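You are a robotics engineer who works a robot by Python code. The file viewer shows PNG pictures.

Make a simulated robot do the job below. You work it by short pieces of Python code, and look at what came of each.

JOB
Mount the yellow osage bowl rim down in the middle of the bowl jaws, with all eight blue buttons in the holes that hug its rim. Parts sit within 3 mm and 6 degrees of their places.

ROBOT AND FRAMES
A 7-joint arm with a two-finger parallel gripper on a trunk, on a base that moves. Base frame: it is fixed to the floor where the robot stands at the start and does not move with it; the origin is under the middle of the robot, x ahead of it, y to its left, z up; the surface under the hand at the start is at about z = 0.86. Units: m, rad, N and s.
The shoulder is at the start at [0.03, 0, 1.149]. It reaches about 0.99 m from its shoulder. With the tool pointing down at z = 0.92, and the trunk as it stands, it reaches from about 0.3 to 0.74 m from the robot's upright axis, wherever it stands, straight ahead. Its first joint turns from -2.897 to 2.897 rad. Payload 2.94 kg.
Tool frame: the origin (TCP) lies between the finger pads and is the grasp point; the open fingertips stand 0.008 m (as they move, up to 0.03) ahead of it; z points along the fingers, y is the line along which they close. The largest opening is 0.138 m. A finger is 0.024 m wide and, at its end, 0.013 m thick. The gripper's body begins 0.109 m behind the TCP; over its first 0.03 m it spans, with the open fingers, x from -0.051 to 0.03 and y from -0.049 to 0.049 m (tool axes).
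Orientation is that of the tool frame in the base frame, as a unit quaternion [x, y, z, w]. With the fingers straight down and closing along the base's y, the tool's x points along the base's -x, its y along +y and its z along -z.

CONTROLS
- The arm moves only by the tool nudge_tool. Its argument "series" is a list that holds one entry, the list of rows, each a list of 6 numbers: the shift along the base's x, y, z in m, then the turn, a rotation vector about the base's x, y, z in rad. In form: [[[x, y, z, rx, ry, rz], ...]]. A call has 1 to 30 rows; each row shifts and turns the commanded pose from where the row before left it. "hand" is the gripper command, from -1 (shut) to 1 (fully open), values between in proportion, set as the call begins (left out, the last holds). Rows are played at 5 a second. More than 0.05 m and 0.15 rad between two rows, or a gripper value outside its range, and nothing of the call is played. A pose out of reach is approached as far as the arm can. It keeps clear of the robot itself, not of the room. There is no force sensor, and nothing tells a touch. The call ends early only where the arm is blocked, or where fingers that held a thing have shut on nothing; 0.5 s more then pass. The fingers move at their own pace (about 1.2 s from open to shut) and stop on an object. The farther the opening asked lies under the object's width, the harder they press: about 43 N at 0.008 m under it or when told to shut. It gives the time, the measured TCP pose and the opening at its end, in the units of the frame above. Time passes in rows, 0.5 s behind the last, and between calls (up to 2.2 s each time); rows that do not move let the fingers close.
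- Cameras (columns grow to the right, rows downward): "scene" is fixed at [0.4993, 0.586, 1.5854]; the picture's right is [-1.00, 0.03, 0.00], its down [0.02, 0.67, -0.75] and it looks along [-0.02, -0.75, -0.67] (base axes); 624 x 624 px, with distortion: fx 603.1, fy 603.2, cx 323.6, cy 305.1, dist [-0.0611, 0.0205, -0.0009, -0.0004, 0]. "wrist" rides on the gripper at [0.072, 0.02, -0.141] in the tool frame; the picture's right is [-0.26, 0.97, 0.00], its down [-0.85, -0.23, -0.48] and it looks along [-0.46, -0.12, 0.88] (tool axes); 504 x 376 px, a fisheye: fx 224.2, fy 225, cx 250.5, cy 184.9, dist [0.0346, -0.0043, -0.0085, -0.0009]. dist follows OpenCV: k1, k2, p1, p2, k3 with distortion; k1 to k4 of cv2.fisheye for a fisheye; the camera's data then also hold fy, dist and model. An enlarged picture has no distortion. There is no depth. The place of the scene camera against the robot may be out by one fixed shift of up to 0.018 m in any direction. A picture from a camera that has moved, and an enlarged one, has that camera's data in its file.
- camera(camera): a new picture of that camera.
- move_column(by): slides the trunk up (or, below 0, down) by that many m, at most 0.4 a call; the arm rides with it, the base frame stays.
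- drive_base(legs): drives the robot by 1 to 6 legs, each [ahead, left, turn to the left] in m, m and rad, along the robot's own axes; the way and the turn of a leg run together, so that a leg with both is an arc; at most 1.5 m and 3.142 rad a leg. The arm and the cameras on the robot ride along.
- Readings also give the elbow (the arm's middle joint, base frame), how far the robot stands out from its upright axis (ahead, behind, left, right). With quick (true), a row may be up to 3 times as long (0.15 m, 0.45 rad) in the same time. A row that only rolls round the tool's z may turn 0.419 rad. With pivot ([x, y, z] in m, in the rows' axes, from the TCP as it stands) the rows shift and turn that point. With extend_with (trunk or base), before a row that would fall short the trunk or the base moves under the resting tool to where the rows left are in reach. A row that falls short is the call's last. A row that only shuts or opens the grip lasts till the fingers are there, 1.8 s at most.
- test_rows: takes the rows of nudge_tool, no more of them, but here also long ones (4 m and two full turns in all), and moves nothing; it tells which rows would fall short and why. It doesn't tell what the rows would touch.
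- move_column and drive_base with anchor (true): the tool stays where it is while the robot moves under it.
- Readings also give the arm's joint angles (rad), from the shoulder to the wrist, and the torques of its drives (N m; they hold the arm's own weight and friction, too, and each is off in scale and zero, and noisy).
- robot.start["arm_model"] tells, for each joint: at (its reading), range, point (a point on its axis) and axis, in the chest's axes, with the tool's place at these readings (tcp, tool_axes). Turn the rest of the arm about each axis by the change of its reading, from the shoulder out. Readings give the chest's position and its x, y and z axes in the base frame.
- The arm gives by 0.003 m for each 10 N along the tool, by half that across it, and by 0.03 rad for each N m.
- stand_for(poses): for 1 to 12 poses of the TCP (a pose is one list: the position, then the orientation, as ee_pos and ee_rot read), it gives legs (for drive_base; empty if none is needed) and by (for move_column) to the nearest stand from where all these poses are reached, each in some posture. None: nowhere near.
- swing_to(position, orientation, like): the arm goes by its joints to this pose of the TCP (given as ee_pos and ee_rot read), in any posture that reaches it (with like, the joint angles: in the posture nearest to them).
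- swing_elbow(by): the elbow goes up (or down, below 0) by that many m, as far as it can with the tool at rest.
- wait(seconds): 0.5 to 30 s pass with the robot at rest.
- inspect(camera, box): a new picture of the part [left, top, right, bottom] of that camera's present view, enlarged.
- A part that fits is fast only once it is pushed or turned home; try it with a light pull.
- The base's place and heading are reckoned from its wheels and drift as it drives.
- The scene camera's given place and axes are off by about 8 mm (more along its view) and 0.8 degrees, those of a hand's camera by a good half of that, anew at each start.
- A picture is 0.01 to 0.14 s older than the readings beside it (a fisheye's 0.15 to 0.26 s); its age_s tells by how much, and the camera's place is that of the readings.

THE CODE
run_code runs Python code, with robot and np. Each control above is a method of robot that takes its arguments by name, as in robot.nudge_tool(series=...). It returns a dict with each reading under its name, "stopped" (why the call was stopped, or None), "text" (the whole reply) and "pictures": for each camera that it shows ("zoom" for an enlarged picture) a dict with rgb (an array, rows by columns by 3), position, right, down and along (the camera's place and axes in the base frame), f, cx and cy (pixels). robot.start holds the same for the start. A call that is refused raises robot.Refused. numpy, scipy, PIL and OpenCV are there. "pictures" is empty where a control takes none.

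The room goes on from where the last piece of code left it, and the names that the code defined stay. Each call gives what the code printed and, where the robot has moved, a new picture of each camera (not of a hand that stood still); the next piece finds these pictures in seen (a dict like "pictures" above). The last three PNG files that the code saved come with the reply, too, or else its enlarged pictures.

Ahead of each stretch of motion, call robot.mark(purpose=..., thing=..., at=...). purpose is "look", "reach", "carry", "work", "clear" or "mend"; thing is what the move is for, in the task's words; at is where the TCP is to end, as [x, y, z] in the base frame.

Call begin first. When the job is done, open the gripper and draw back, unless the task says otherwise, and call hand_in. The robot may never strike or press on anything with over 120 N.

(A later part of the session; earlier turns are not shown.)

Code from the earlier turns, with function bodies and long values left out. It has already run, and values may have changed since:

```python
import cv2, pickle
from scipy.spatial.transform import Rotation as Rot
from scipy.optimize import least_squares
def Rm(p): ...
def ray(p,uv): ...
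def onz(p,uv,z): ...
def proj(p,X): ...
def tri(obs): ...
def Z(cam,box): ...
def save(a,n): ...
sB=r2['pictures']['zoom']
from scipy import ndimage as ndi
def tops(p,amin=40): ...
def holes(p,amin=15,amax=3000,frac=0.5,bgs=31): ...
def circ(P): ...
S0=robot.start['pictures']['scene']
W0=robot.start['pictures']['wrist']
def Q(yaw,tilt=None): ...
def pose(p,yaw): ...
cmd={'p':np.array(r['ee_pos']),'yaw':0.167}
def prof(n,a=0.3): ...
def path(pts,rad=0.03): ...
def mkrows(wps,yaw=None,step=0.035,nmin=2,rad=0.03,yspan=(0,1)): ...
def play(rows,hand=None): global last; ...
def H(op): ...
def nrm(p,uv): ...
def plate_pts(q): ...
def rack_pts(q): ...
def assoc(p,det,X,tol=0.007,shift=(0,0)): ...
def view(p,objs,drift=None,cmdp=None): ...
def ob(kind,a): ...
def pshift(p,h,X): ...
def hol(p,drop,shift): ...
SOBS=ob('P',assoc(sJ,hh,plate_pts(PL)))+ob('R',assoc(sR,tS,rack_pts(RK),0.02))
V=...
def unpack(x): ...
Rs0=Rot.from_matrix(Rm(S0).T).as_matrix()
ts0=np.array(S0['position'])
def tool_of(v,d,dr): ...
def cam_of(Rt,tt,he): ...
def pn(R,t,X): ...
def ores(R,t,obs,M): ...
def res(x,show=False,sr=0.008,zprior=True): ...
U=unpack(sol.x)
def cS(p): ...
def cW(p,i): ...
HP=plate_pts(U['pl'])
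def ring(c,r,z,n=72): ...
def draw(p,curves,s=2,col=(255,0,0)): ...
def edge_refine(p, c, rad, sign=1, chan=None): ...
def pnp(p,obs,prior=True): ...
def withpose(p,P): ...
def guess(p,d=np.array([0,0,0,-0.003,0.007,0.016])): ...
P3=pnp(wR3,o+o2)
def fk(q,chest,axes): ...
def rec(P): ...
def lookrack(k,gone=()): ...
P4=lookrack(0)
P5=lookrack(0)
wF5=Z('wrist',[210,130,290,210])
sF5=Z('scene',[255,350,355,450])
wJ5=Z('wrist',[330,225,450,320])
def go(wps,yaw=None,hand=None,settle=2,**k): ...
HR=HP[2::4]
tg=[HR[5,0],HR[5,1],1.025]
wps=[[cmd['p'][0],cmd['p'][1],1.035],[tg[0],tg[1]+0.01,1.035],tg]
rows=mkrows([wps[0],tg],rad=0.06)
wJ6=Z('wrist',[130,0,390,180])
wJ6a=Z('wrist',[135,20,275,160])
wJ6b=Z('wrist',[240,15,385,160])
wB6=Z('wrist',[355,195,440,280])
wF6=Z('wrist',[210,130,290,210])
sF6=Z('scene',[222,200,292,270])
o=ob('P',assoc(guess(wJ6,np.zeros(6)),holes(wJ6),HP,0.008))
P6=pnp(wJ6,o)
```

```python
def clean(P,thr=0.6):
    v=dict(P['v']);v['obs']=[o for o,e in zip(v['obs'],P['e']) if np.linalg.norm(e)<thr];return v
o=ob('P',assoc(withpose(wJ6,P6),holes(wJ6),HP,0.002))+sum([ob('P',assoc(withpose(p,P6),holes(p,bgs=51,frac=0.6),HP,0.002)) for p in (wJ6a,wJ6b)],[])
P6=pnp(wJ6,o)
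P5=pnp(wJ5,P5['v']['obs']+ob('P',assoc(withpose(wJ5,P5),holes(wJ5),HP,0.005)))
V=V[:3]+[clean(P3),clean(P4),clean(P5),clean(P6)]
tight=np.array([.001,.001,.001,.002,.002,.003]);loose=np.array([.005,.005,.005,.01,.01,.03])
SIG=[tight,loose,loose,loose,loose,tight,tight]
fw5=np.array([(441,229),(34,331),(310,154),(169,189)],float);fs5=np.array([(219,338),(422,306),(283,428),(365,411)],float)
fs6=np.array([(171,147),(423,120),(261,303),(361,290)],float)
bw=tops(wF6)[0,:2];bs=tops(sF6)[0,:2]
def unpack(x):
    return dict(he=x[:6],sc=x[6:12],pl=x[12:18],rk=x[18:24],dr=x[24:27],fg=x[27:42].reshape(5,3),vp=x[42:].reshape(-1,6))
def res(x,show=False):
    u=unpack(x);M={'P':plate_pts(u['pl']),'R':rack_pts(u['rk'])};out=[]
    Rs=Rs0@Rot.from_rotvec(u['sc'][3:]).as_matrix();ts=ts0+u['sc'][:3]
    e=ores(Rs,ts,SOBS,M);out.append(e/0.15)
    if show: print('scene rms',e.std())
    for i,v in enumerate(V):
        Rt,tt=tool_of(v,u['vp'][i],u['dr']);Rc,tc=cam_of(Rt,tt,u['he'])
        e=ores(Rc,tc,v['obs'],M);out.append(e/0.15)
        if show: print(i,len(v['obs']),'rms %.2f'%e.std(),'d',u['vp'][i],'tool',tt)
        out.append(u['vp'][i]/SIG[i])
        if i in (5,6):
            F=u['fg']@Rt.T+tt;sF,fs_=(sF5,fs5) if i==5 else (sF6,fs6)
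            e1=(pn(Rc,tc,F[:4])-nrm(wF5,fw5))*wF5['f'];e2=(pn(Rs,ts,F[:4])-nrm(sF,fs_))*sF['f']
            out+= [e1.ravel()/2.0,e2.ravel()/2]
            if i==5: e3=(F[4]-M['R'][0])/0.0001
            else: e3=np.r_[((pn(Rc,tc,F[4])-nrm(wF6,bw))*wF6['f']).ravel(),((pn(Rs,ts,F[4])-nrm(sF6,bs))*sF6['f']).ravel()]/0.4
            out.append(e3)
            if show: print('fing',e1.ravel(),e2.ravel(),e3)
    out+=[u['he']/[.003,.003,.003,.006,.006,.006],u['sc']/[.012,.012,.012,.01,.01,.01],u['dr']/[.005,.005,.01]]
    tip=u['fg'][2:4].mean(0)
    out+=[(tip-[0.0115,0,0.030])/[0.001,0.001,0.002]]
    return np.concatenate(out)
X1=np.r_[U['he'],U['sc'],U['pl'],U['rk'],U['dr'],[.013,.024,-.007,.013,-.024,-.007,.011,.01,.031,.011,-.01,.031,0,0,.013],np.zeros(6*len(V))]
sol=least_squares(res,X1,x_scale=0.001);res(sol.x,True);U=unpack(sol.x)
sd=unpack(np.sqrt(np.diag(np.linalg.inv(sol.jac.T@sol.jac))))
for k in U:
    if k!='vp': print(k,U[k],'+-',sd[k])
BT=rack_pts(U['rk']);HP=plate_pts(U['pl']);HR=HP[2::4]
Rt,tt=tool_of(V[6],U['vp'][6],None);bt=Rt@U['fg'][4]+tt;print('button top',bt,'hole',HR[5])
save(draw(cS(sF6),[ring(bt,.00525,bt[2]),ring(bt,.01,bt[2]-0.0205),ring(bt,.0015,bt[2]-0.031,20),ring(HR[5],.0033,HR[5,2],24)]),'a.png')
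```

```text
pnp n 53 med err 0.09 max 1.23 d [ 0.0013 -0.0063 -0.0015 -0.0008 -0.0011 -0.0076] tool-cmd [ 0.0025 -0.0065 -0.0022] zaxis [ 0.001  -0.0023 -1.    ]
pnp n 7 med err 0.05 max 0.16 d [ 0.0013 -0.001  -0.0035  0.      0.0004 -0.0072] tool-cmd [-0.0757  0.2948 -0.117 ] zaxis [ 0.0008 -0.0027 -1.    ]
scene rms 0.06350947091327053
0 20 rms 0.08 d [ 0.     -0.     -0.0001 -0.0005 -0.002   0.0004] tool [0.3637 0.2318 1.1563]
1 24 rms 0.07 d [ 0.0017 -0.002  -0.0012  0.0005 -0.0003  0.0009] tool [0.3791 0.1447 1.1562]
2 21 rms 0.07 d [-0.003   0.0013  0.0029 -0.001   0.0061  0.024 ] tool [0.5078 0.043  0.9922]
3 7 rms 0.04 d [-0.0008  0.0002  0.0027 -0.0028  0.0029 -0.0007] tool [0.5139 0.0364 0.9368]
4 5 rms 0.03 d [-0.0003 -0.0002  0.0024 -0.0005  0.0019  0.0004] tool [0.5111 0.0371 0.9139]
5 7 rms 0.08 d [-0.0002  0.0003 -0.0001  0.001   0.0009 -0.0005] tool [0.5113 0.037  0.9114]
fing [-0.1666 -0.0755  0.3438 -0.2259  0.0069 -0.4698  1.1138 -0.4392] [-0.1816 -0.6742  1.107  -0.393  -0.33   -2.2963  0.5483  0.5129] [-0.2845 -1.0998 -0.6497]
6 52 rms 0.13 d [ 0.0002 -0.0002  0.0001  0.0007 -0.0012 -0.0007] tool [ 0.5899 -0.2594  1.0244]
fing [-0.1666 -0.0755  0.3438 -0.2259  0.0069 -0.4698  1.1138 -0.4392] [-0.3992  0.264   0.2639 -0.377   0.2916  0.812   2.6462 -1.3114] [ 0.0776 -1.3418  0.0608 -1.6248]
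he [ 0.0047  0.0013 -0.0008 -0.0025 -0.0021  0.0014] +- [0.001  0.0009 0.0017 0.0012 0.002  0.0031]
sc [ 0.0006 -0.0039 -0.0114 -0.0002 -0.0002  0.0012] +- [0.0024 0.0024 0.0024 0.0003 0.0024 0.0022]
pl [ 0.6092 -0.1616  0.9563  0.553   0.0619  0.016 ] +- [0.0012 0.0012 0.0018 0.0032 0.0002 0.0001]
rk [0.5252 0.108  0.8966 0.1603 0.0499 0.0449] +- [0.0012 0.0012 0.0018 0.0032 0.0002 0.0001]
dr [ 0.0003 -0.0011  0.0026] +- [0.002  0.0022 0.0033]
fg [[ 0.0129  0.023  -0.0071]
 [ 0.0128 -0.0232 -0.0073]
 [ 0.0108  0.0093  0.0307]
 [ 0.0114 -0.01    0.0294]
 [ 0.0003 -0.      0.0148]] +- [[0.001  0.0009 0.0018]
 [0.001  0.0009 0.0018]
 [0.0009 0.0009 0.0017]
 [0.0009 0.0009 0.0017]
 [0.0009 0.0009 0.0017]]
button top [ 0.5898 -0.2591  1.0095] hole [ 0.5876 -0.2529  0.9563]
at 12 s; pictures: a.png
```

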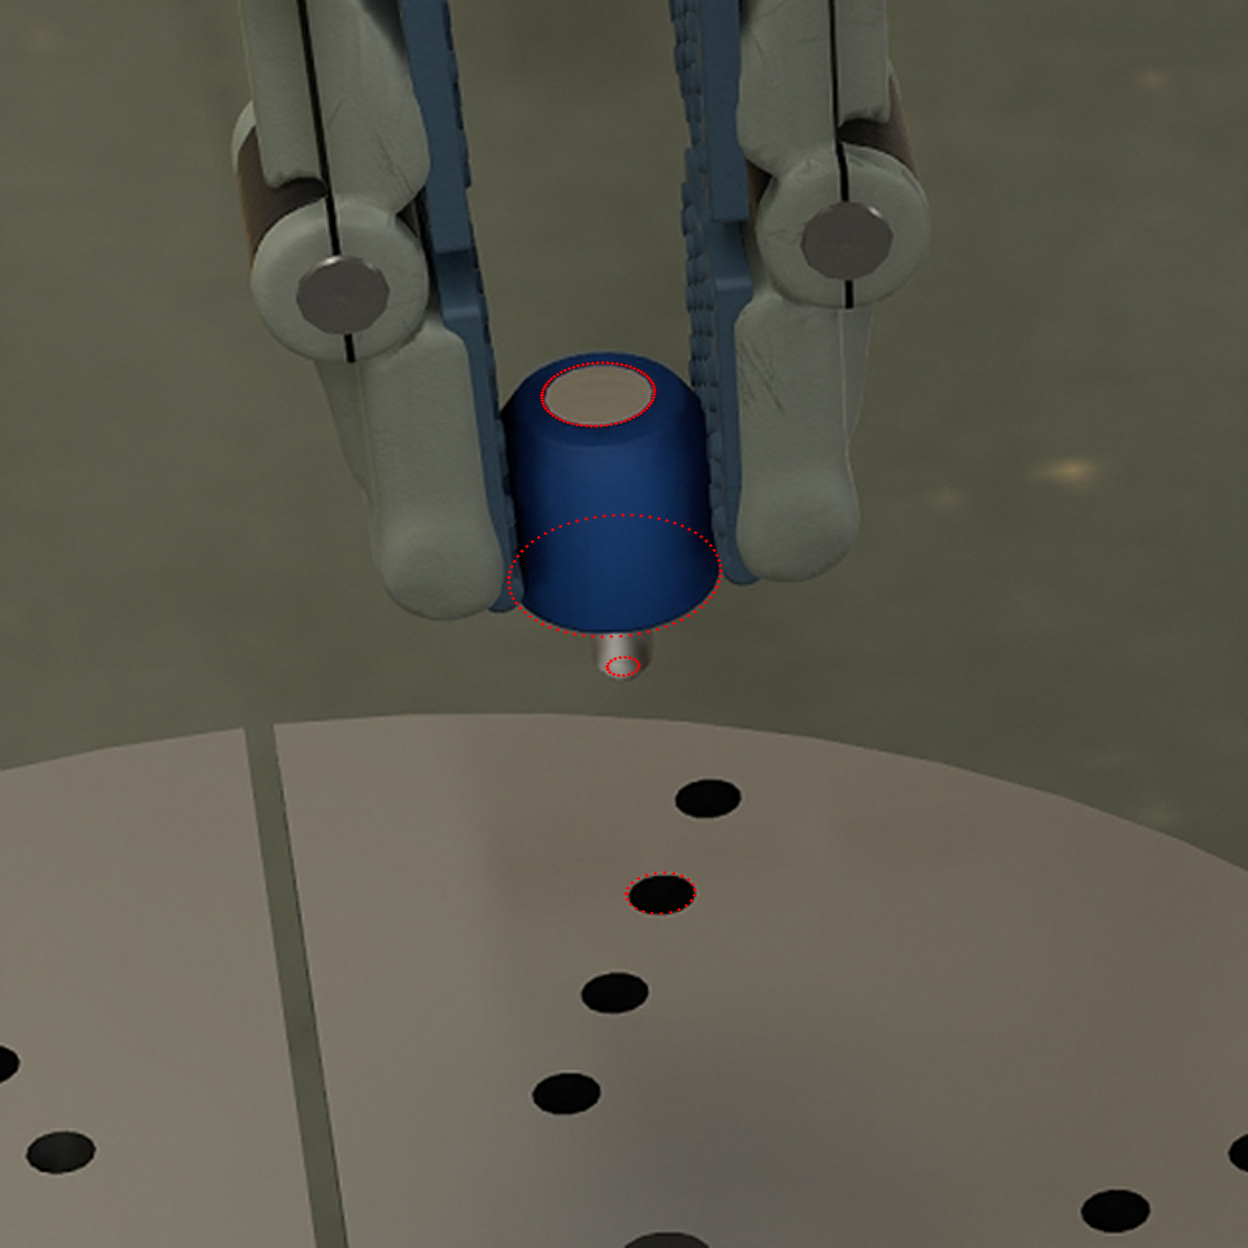

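```python
def yelmask(p,seed,thr=0.40):
    a=cv2.GaussianBlur(p['rgb'].astype(np.float32),(0,0),0.7)
    y=((a[...,0]-a[...,2])/(a[...,0]+a[...,2]+1)>thr)&(a[...,0]-a[...,2]>22)
    y=ndi.binary_fill_holes(ndi.binary_opening(y,iterations=1));l,n=ndi.label(y);y=l==l[seed[1],seed[0]]
    cs,_=cv2.findContours(y.astype(np.uint8),cv2.RETR_EXTERNAL,cv2.CHAIN_APPROX_NONE);return cs[0][:,0].astype(float)
c1=yelmask(sB,(300,350));c1=c1[c1[:,1]>425-(c1[:,0]-100)*(425-360)/440]
c2=yelmask(wB6,(200,200));c2=c2[c2[:,1]<215-(c2[:,0]-43)*(215-100)/(290-43)]
pS,pW=cS(sB),cW(wB6,6)
def fb(x): return np.r_[np.linalg.norm(onz(pS,c1,x[2])[:,:2]-x[:2],axis=1)-x[3],np.linalg.norm(onz(pW,c2,x[2])[:,:2]-x[:2],axis=1)-x[3]]
s=least_squares(fb,[0.88,-0.51,0.86,0.082]);print('bowl',s.x,s.fun.std());BW=s.x
def guess(p,d=np.zeros(6)):
    Rc,tc=cam_of(*tool_of(view(p,[]),d,None),U['he']);return withpose(p,dict(Rc=Rc,tc=tc))
def lookplate(skip=()):
    p=Z('wrist',[130,0,390,180]);g=guess(p);o=ob('P',assoc(g,holes(p),HP,0.005))
    W=dict(W0);W.update({k:g[k] for k in ('position','right','down','along')});uv=proj(W,HP)
    ps=[]
    for box in ([60,20,200,160],[180,20,320,160],[300,20,440,160],[60,140,200,280],[180,140,320,280],[300,140,440,280]):
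        if ((uv[:,0]>box[0])&(uv[:,0]<box[2])&(uv[:,1]>box[1])&(uv[:,1]<box[3])).sum()>=2: ps.append(Z('wrist',box))
    hs=[holes(q,bgs=51,frac=0.6) for q in ps]
    def good(q,h,P):
        out=[]
        if len(h)==0: return out
        qq=withpose(q,P) if P else guess(q)
        for row in h:
            a=assoc(qq,row[None],HP,0.0015 if P else 0.005)
            if a and a[0][0] not in skip:
                A=cv2.contourArea(proj(qq,ring(HP[a[0][0]],0.0032,HP[0,2])).astype(np.float32))
                if 0.8<row[2]/A<1.25: out+=a
        return ob('P',out)
    P=pnp(p,sum([good(q,h,None) for q,h in zip(ps,hs)],[]))
    return P
def heldbutton(P,zt=0.0148):
    w=Z('wrist',[210,130,290,210]);T=tops(w,1500);T=T[np.argmin(np.linalg.norm(T[:,:2]-[263,291],axis=1))]
    pw=withpose(w,P);X=onz(pw,T[:2],P['tt'][2]-zt)[0]
    c=proj(cS(S0),X-[0,0,0.015])[0];s=Z('scene',[c[0]-35,c[1]-35,c[0]+35,c[1]+35]);ps=cS(s)
    Ts=tops(s,500);Ts=Ts[np.argmin(np.linalg.norm(Ts[:,:2]-proj(ps,X)[0],axis=1))]
    X2,e=tri([(pw,T[:2]),(ps,Ts[:2])]);print('held px',T,'top',X2,'miss %.4f'%e[0],'in tool',(X2-P['tt'])@P['Rt'])
    return X2,pw,ps
if 0.079<BW[3]<0.0845:
    go([cmd['p']+np.array([*(HR[5,:2]-bt[:2]),0.991-bt[2]])],step=0.012)
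    P7=lookplate();bt,pw,ps=heldbutton(P7);print('err',HR[5]-bt)
    save(draw(ps,[ring(bt,.0015,bt[2]-0.031,20),ring(HR[5],.0033,HR[5,2],24)],1.5),'a.png')
```

```text
bowl [ 0.8761 -0.506   0.8582  0.082 ] 0.0002807084653947918
t 12.7 cmd [ 0.5861 -0.2527  1.0065] ee [ 0.5845 -0.2533  1.0066] [0.647, 0.762, 0.0, 0.0] open 0.0197 stopped None tq [0.32, -15.59, -1.32, -6.91, 0.02, -0.05, -0.12]
pnp n 34 med err 0.06 max 0.26 d [ 0.0005 -0.      0.0004 -0.0014  0.0016 -0.0004] tool-cmd [ 0.0015 -0.0003 -0.0003] zaxis [-0.0011 -0.0018 -1.    ]
held px [ 263.5945  290.9266 4400.    ] top [ 0.5874 -0.2536  0.9899] miss 0.0001 in tool [-0.0004 -0.0003  0.0162]
err [ 0.0001  0.0007 -0.0337]
at 13 s; pictures: scene, wrist, a.png
```

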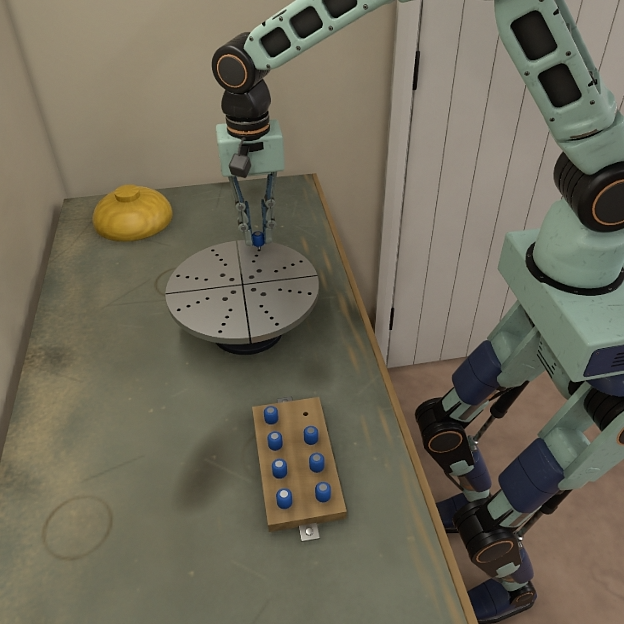

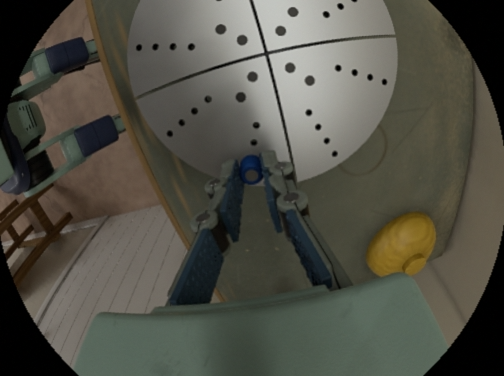

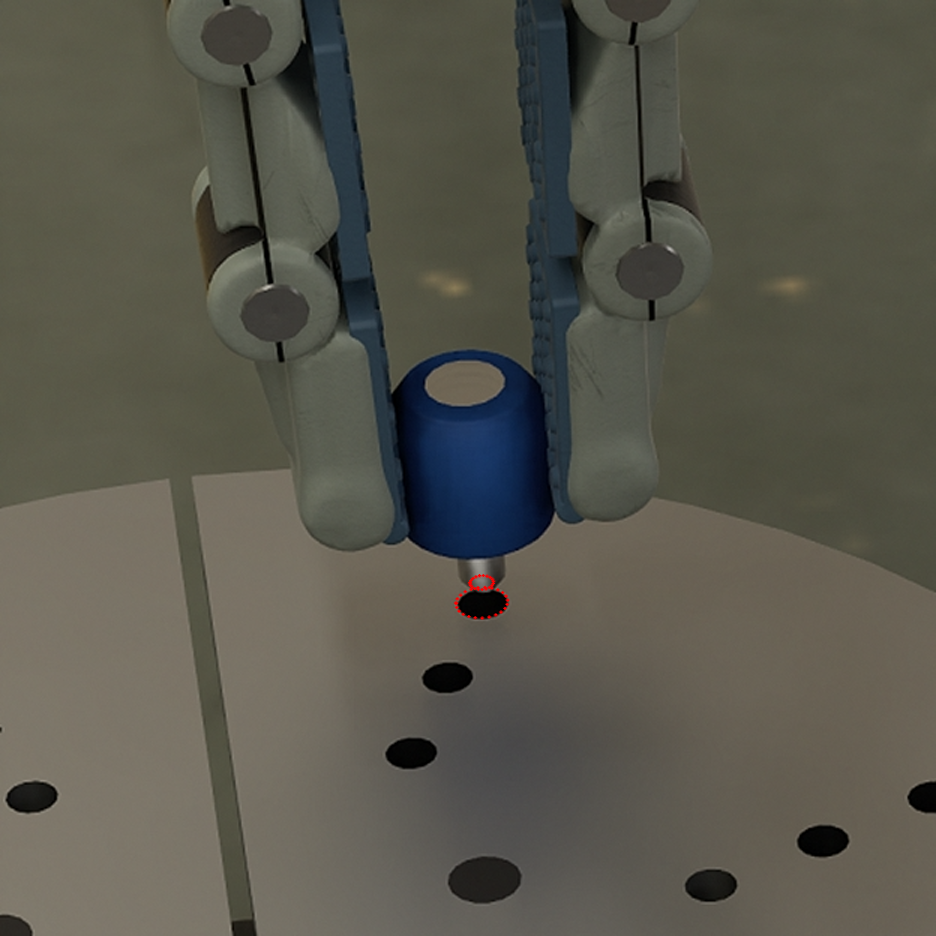

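```python
robot.mark(purpose="work",thing="first blue button into its hole",at=list(cmd['p']+[0,0.0004,-0.016]))
play([[0,0.0004,-0.002,0,0,0],[0,0,-0.004,0,0,0],[0,0,-0.006,0,0,0],[0,0,-0.004,0,0,0],[0]*6,[0]*6])
P8=lookplate();bt,pw,ps=heldbutton(P8);print('err',HR[5]-bt)
save(draw(ps,[ring(HR[5],.01,HR[5,2],36)],1.5),'a.png')
```

```text
t 14.0 cmd [ 0.5861 -0.2523  0.9905] ee [ 0.5853 -0.2542  0.9916] [0.648, 0.762, -0.001, 0.001] open 0.0197 stopped None tq [-1.19, -13.52, 0.15, -5.92, 0.51, 0.25, -0.08]
pnp n 32 med err 0.06 max 0.25 d [ 0.0008  0.001   0.0001 -0.0004  0.0005 -0.0009] tool-cmd [ 0.0013 -0.0004  0.0008] zaxis [ 0.0019 -0.0043 -1.    ]
held px [ 263.6084  290.9527 4418.    ] top [ 0.5873 -0.2526  0.9763] miss 0.0001 in tool [ 0.0002 -0.0001  0.015 ]
err [ 0.0003 -0.0002 -0.02  ]
at 14 s; pictures: scene, wrist, a.png
```

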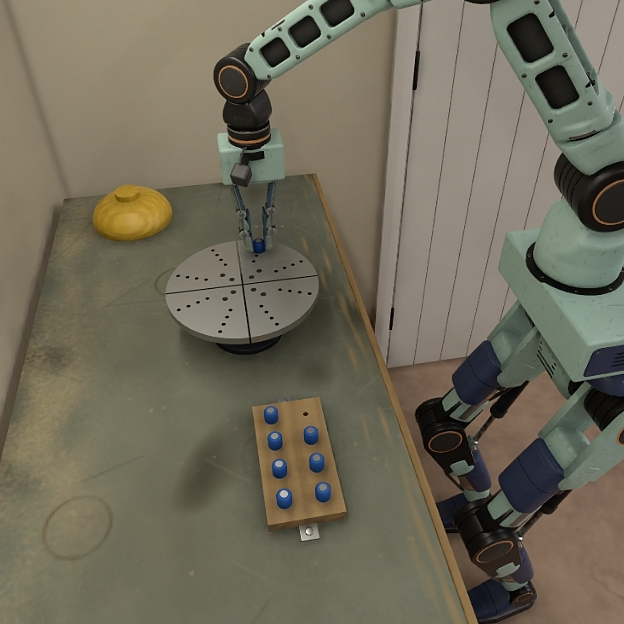

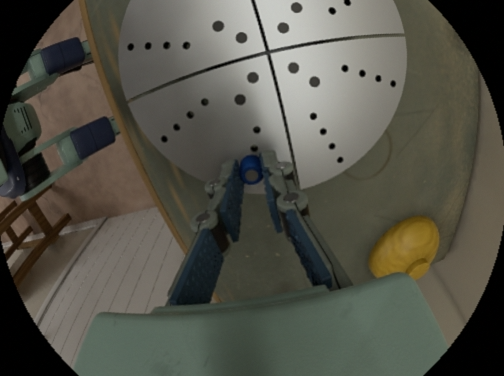

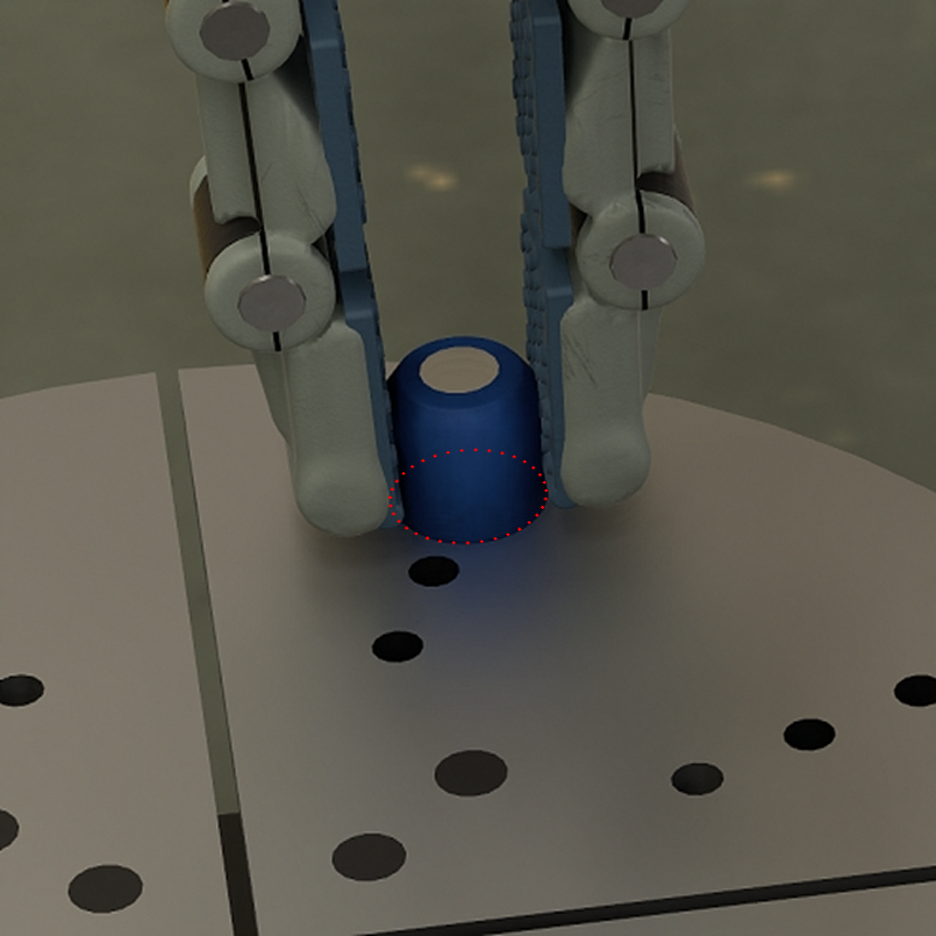

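```python
robot.mark(purpose="work",thing="first blue button: press home and try it",at=list(cmd['p']))
play([[0,-0.0002,-0.002,0,0,0],[0,0,-0.002,0,0,0],[0]*6,[0,0,0.004,0,0,0],[0,0,0.003,0,0,0],[0]*6,[0]*6])
P9=lookplate();bt,pw,ps=heldbutton(P9);print('err',HR[5]-bt)
save(draw(ps,[ring(HR[5],.01,HR[5,2],36)],1.5),'a.png')
```

```text
t 15.5 cmd [ 0.5861 -0.2525  0.9935] ee [ 0.5855 -0.2541  0.9928] [0.648, 0.762, 0.0, 0.0] open 0.0197 stopped None tq [-0.52, -16.11, -1.14, -7.44, 0.05, 0.31, -0.06]
pnp n 32 med err 0.05 max 0.25 d [ 0.0008  0.0003 -0.0011 -0.0011  0.0007 -0.0019] tool-cmd [ 0.0013 -0.0002 -0.002 ] zaxis [-0.0001 -0.0032 -1.    ]
held px [ 263.5931  290.9456 4409.    ] top [ 0.5873 -0.2519  0.9781] miss 0.0001 in tool [0.0009 0.     0.0134]
err [ 0.0002 -0.001  -0.0218]
at 16 s; pictures: scene, wrist, a.png
```

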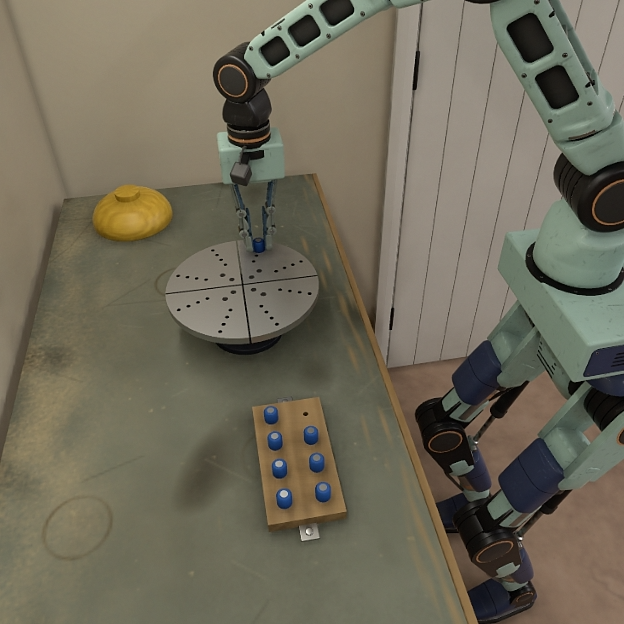

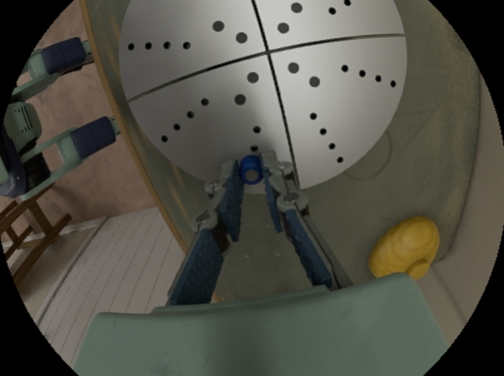

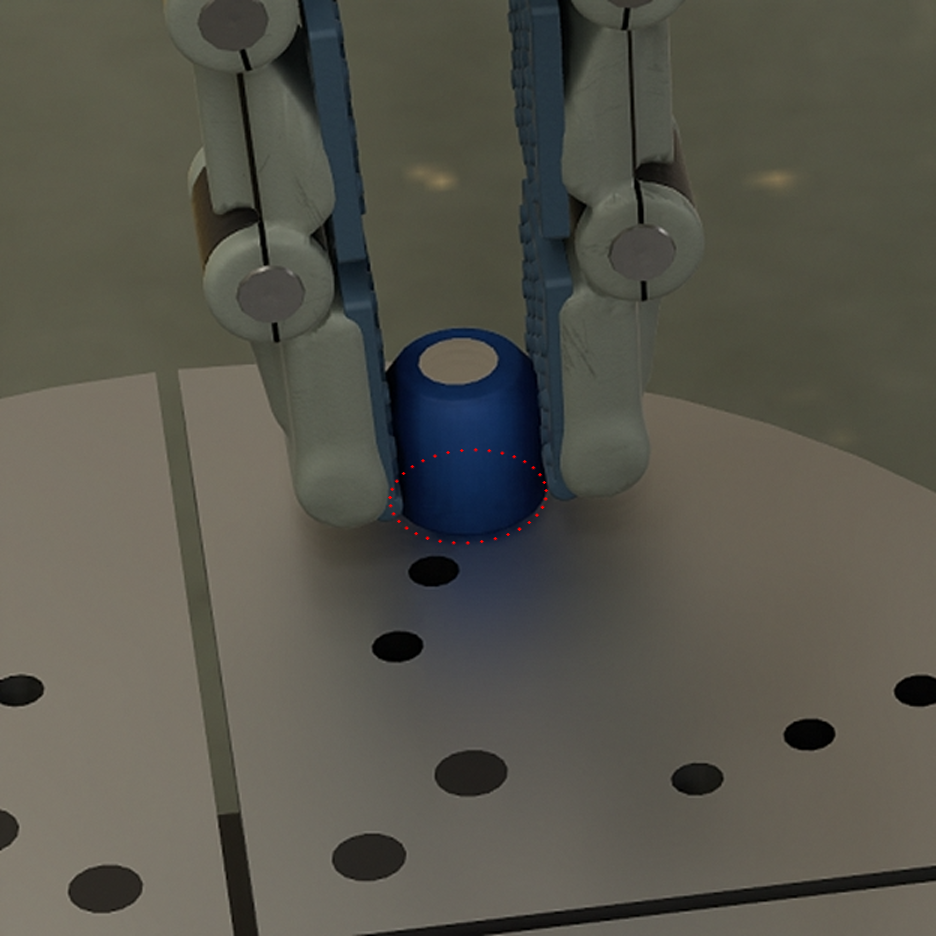

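```python
robot.mark(purpose="work",thing="first blue button into its hole",at=list(cmd['p']+[0,0,-0.003]))
play([[0,0,-0.003,0,0,0]])
OFFR=np.array([-0.0011,0.0004,0]);OFFP=np.array([-0.0014,0.0003,0])
def release_and_reach(k,name,prev):
    robot.mark(purpose="clear",thing=prev,at=list(cmd['p']+[0,0,0.03]))
    play([[0]*6],hand=H(0.038))
    tg=np.r_[BT[k,:2],0.9105]+OFFR
    robot.mark(purpose="reach",thing=name,at=list(tg))
    go([[*cmd['p'][:2],1.045],[*tg[:2],1.03],tg],rad=0.07,settle=0,step=0.04)
def lookrack(k,gone=()):
    p=Z('wrist',[180,100,330,250]);T=tops(p);g=guess(p);X=onz(g,T[:,:2],BT[0,2]);j=np.argmin(np.linalg.norm(X-BT[k],axis=1));print('rack px',T[j],'off',X[j]-BT[k])
    c=proj(cS(S0),BT[k])[0];s=Z('scene',[c[0]-50,c[1]-55,c[0]+50,c[1]+45]);return p,s
release_and_reach(4,"second blue button","first blue button")
p,s=lookrack(4);_=Z('scene',[155,205,335,385])
```

```text
t 16.0 cmd [ 0.5861 -0.2525  0.9905] ee [ 0.5856 -0.2527  0.9913] [0.648, 0.762, -0.001, 0.003] open 0.0197 stopped None tq [-0.57, -13.85, -0.18, -6.72, 0.59, 0.33, -0.14]
t 16.7 cmd [ 0.5861 -0.2525  0.9905] ee [ 0.5846 -0.2533  0.9908] [0.648, 0.762, -0.001, 0.003] open 0.0377 stopped None tq [-0.24, -15.04, -1.28, -7.08, 0.01, -0.01, -0.07]
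t 19.9 cmd [0.5595 0.0458 0.9105] ee [0.5593 0.0462 0.9103] [0.648, 0.762, 0.0, 0.0] open 0.0377 stopped None tq [0.23, -16.55, -0.83, -6.09, 0.04, -0.13, -0.15]
rack px [ 243.3711  259.727  1121.    ] off [0.0013 0.002  0.    ]
at 20 s; pictures: scene, wrist, 091_zoom.png, 092_zoom.png, 093_zoom.png
```

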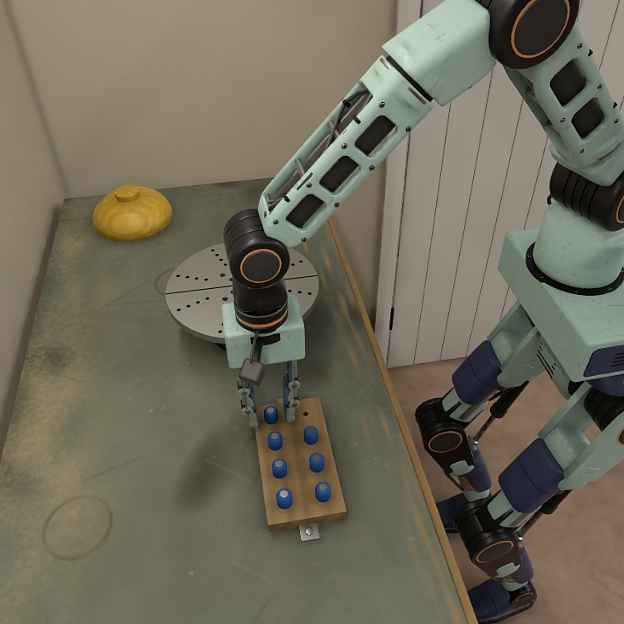

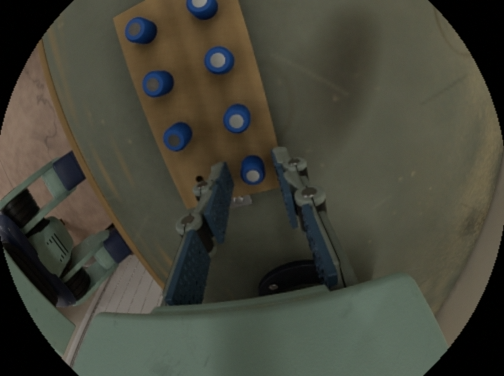

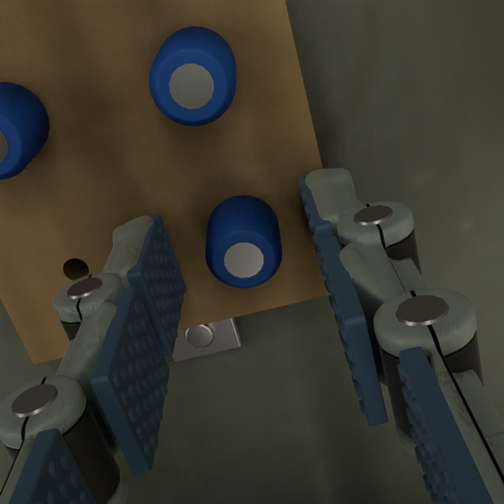

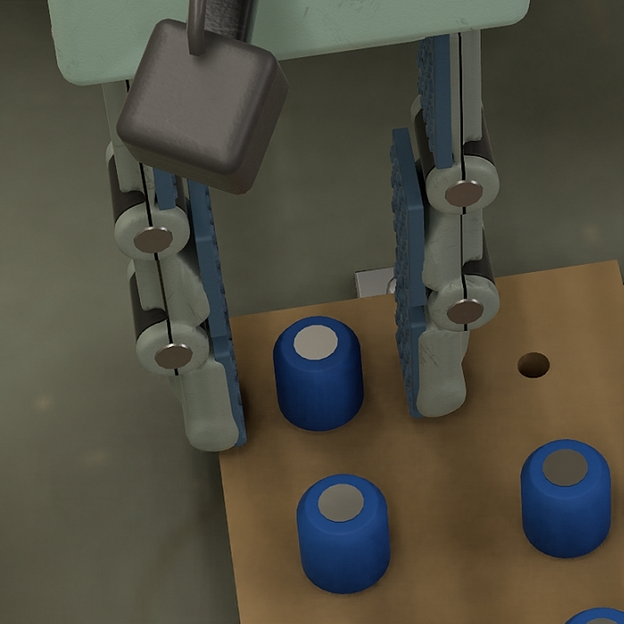

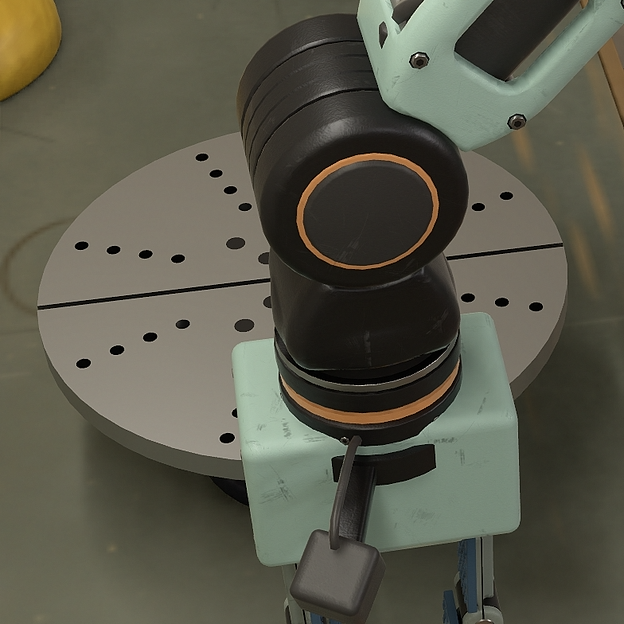

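```python
def grip_and_carry(h,name):
    play([[0]*6],hand=-1)
    assert 0.018<last['opening']<0.021
    w=Z('wrist',[210,130,290,210]);T=tops(w,1500);T=T[np.argmin(np.linalg.norm(T[:,:2]-[263,291],axis=1))];print('held',T)
    g=guess(w);z=g['position'][2]-0.1575;d=onz(g,T[:2],z)[0]-onz(g,[263.6,290.9],z)[0];print('in-hand shift',d)
    assert np.linalg.norm(d)<0.004
    tg=np.r_[HR[h,:2],1.007]+OFFP-d
    robot.mark(purpose="carry",thing=name,at=[tg[0],tg[1],0.9905])
    rows=mkrows([[*cmd['p'][:2],1.05],[*tg[:2],1.05],tg],rad=0.07,step=0.04)
    play(np.r_[rows,np.zeros((4,6))])
def check(h):
    global bt,PP
    PP=lookplate();bt,pw,ps=heldbutton(PP);print('err',HR[h]-bt)
    save(draw(ps,[ring(bt,.0015,bt[2]-0.031,20),ring(HR[h],.0033,HR[h,2],24)] if bt[2]>0.983 else [ring(HR[h],.01,HR[h,2],36)],1),'a.png')
    return HR[h]-bt
grip_and_carry(6,"second blue button");e=check(6)
```

```text
t 20.7 cmd [0.5595 0.0458 0.9105] ee [0.5592 0.0462 0.9105] [0.648, 0.762, 0.001, 0.001] open 0.0202 stopped None tq [-0.11, -16.22, -0.95, -6.29, -0.06, 0.02, -0.08]
held [ 265.62    301.8993 4431.    ]
in-hand shift [ 0.0001 -0.0016  0.    ]
t 24.6 cmd [ 0.657  -0.2395  1.007 ] ee [ 0.6569 -0.2395  1.0079] [0.648, 0.762, 0.001, 0.001] open 0.0202 stopped None tq [0.05, -18.47, -1.69, -7.65, -0.03, 0.04, -0.08]
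pnp n 35 med err 0.06 max 1.38 d [ 0.0011  0.0005 -0.0015 -0.0004  0.0011 -0.0012] tool-cmd [ 0.0017  0.0012 -0.0004] zaxis [ 0.0014  0.0003 -1.    ]
held px [ 265.4935  302.1251 4446.    ] top [ 0.6587 -0.239   0.9932] miss 0.0000 in tool [-0.0007 -0.0001  0.0134]
err [-0.0002 -0.0024 -0.037 ]
at 25 s; pictures: scene, wrist, a.png
```

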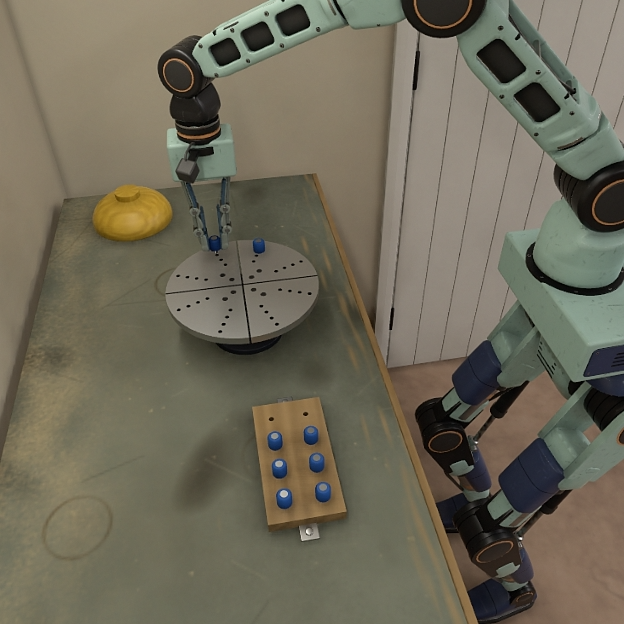

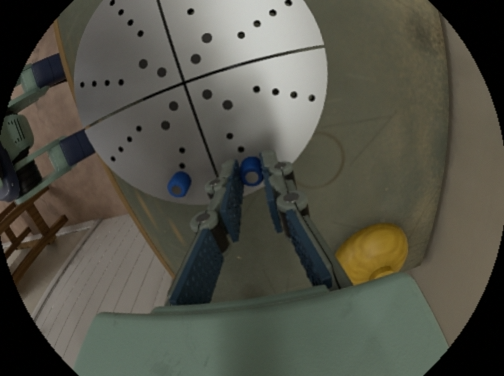

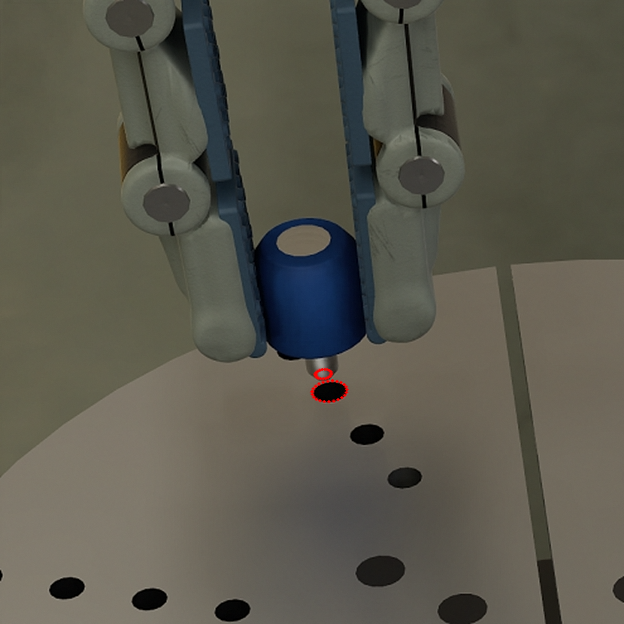

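```python
def insert(e,name):
    dz=e[2]+0.0202-0.0012;rest=dz+0.0045
    robot.mark(purpose="work",thing=name+" into its hole",at=list(cmd['p']+[e[0],e[1],dz]))
    play([[e[0],e[1],-0.0015,0,0,0],[0,0,-0.003,0,0,0],[0,0,rest*0.35,0,0,0],[0,0,rest*0.45,0,0,0],[0,0,rest*0.2,0,0,0],[0]*6,[0]*6])
insert(e,"second blue button");e=check(6)
```

```text
t 26.1 cmd [ 0.6568 -0.242   0.989 ] ee [ 0.6569 -0.242   0.9897] [0.648, 0.762, 0.0, 0.001] open 0.0202 stopped None tq [-0.79, -16.74, -0.56, -6.82, 0.35, 0.22, -0.1]
pnp n 29 med err 0.05 max 0.28 d [ 0.0001  0.0017 -0.0003 -0.0011  0.0027 -0.0004] tool-cmd [0.0012 0.0013 0.0008] zaxis [ 0.0021 -0.0013 -1.    ]
held px [ 265.4835  302.1469 4445.    ] top [ 0.658  -0.2414  0.9764] miss 0.0000 in tool [-0.0007 -0.0001  0.0134]
err [ 0.0004 -0.     -0.0202]
at 26 s; pictures: scene, wrist, a.png
```

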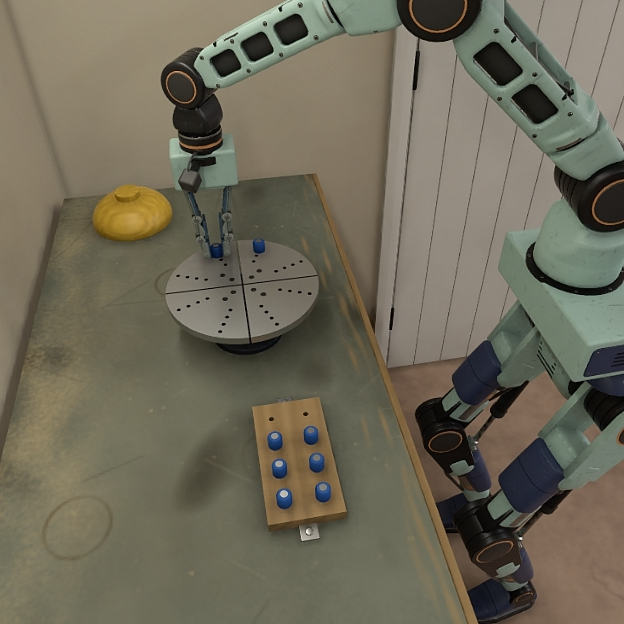

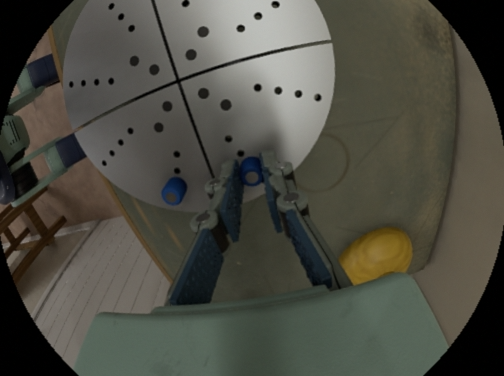

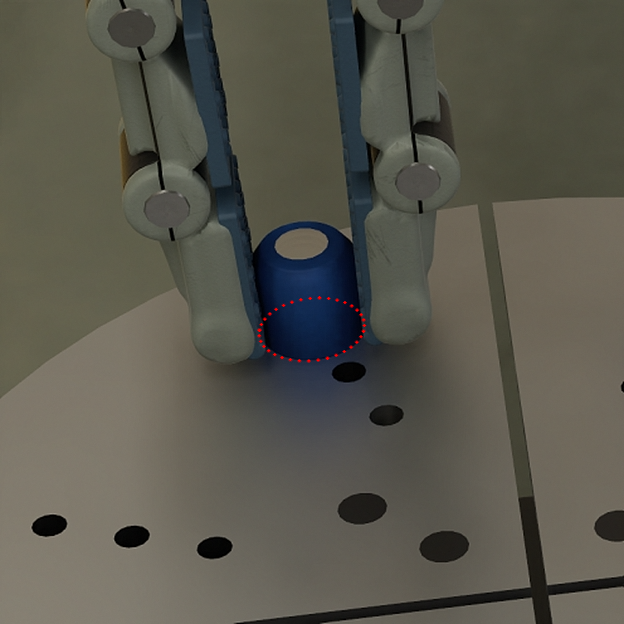

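```python
OFFR=np.array([-0.0011,0.0002,0.0005])
release_and_reach(1,"third blue button","second blue button")
p,s=lookrack(1)
```

```text
t 26.9 cmd [ 0.6568 -0.242   0.989 ] ee [ 0.6556 -0.2412  0.9888] [0.648, 0.762, 0.0, 0.001] open 0.0375 stopped None tq [0.42, -18.54, -1.54, -7.38, -0.04, -0.06, -0.05]
t 30.6 cmd [0.503 0.082 0.911] ee [0.5027 0.0814 0.9119] [0.648, 0.762, 0.0, 0.001] open 0.0375 stopped None tq [0.48, -14.56, -0.73, -5.99, -0.01, -0.12, -0.12]
rack px [ 243.617   258.2909 1107.    ] off [0.0018 0.0018 0.    ]
at 31 s; pictures: scene, wrist, 117_zoom.png, 118_zoom.png
```

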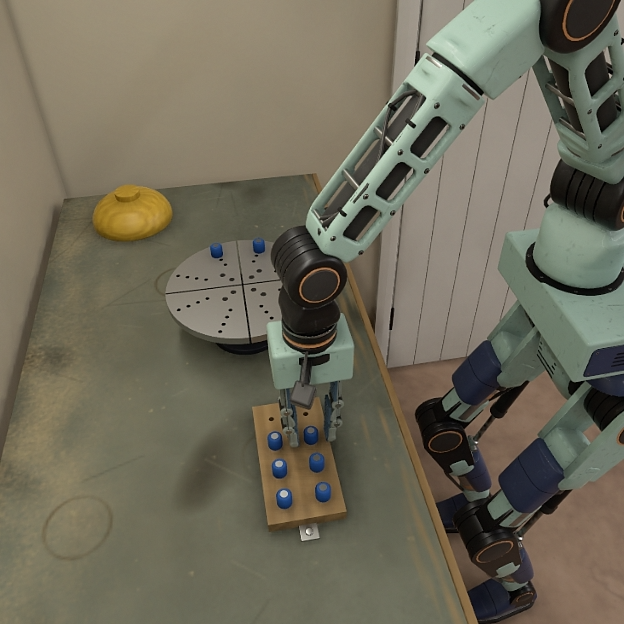

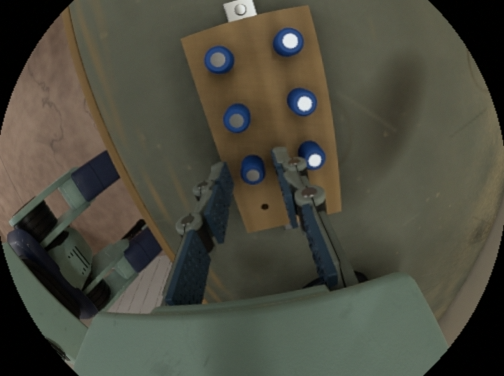

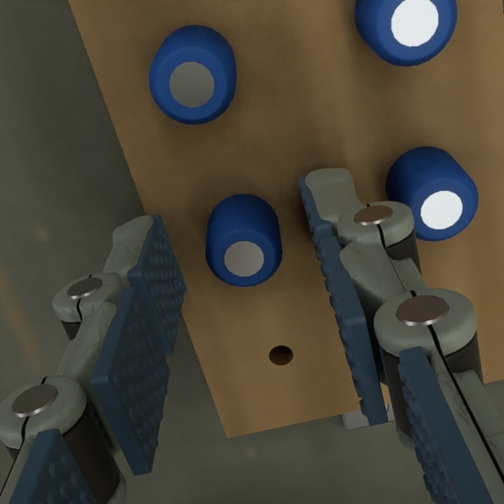

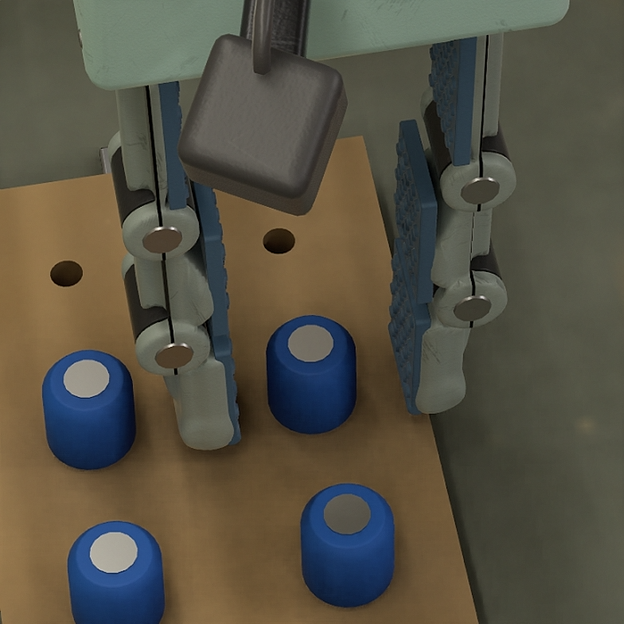

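```python
OFFP=np.array([-0.0015,-0.0010,-0.0005])
grip_and_carry(4,"third blue button");e=check(4)
```

```text
t 31.3 cmd [0.503 0.082 0.911] ee [0.5029 0.0813 0.9117] [0.648, 0.762, 0.0, 0.001] open 0.02 stopped None tq [-0.19, -14.91, -0.52, -5.51, -0.02, -0.02, -0.07]
held [ 264.3874  293.5495 4344.    ]
in-hand shift [ 0.0001 -0.0004  0.    ]
t 35.0 cmd [ 0.5278 -0.2115  1.0065] ee [ 0.5274 -0.2133  1.0068] [0.648, 0.762, 0.0, 0.001] open 0.02 stopped None tq [0.13, -12.74, -1.24, -6.98, -0.01, 0.03, -0.08]
pnp n 30 med err 0.06 max 1.06 d [ 0.0003  0.0009 -0.      0.0003  0.001  -0.0017] tool-cmd [ 0.0019 -0.0002  0.0002] zaxis [ 0.0025 -0.0013 -1.    ]
held px [ 264.348   293.7446 4365.    ] top [ 0.5296 -0.2119  0.992 ] miss 0.0000 in tool [-0.0001 -0.0001  0.0148]
err [-0.0003  0.001  -0.0357]
at 35 s; pictures: scene, wrist, a.png
```

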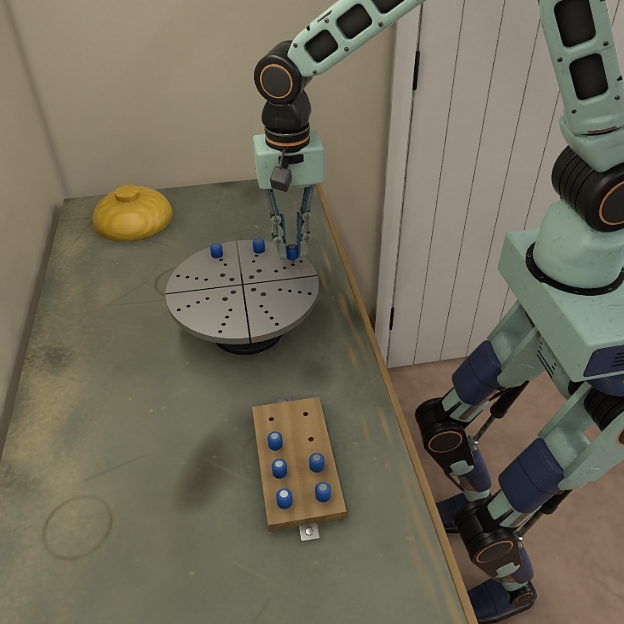

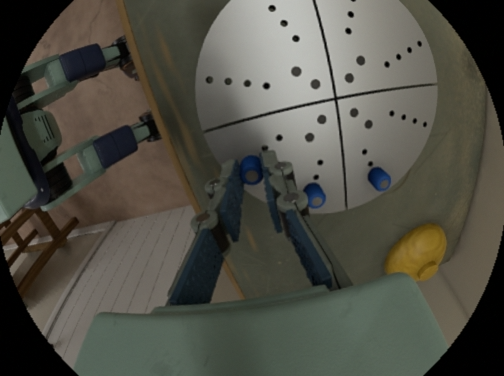

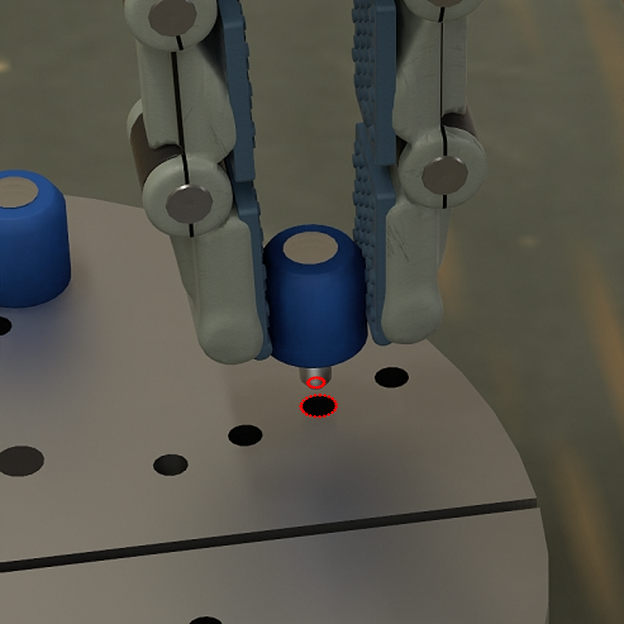

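```python
def seated(e): return abs(e[2]+0.0202)<0.001 and np.linalg.norm(e[:2])<0.0012
insert(e,"third blue button");e=check(4)
if seated(e):
    release_and_reach(5,"fourth blue button","third blue button");p,s=lookrack(5);save(s['rgb'],'b.png')
```

```text
t 36.5 cmd [ 0.5274 -0.2104  0.9898] ee [ 0.5263 -0.2111  0.9919] [0.648, 0.762, 0.0, 0.001] open 0.02 stopped None tq [-0.21, -11.65, -0.92, -5.49, 0.06, 0.05, -0.09]
pnp n 26 med err 0.05 max 0.38 d [ 0.0011 -0.0006  0.0004 -0.0003 -0.0001 -0.0027] tool-cmd [ 0.0015 -0.0002  0.0014] zaxis [ 0.003  -0.0011 -1.    ]
held px [ 264.336   293.7634 4357.    ] top [ 0.529  -0.2108  0.9764] miss 0.0000 in tool [-0.0001 -0.0001  0.0148]
err [ 0.0003 -0.0001 -0.0201]
t 37.3 cmd [ 0.5274 -0.2104  0.9898] ee [ 0.5265 -0.2105  0.9905] [0.648, 0.762, 0.0, 0.001] open 0.0377 stopped None tq [-0.24, -12.82, -1.01, -6.39, 0.03, -0.1, -0.04]
t 40.5 cmd [0.5523 0.09   0.911 ] ee [0.5512 0.0888 0.9112] [0.649, 0.76, 0.0, 0.0] open 0.0377 stopped None tq [0.25, -16.8, -1.08, -6.42, 0.08, -0.1, -0.13]
rack px [ 244.1146  250.0715 1091.    ] off [0.0015 0.0023 0.    ]
at 40 s; pictures: scene, wrist, a.png, b.png
```

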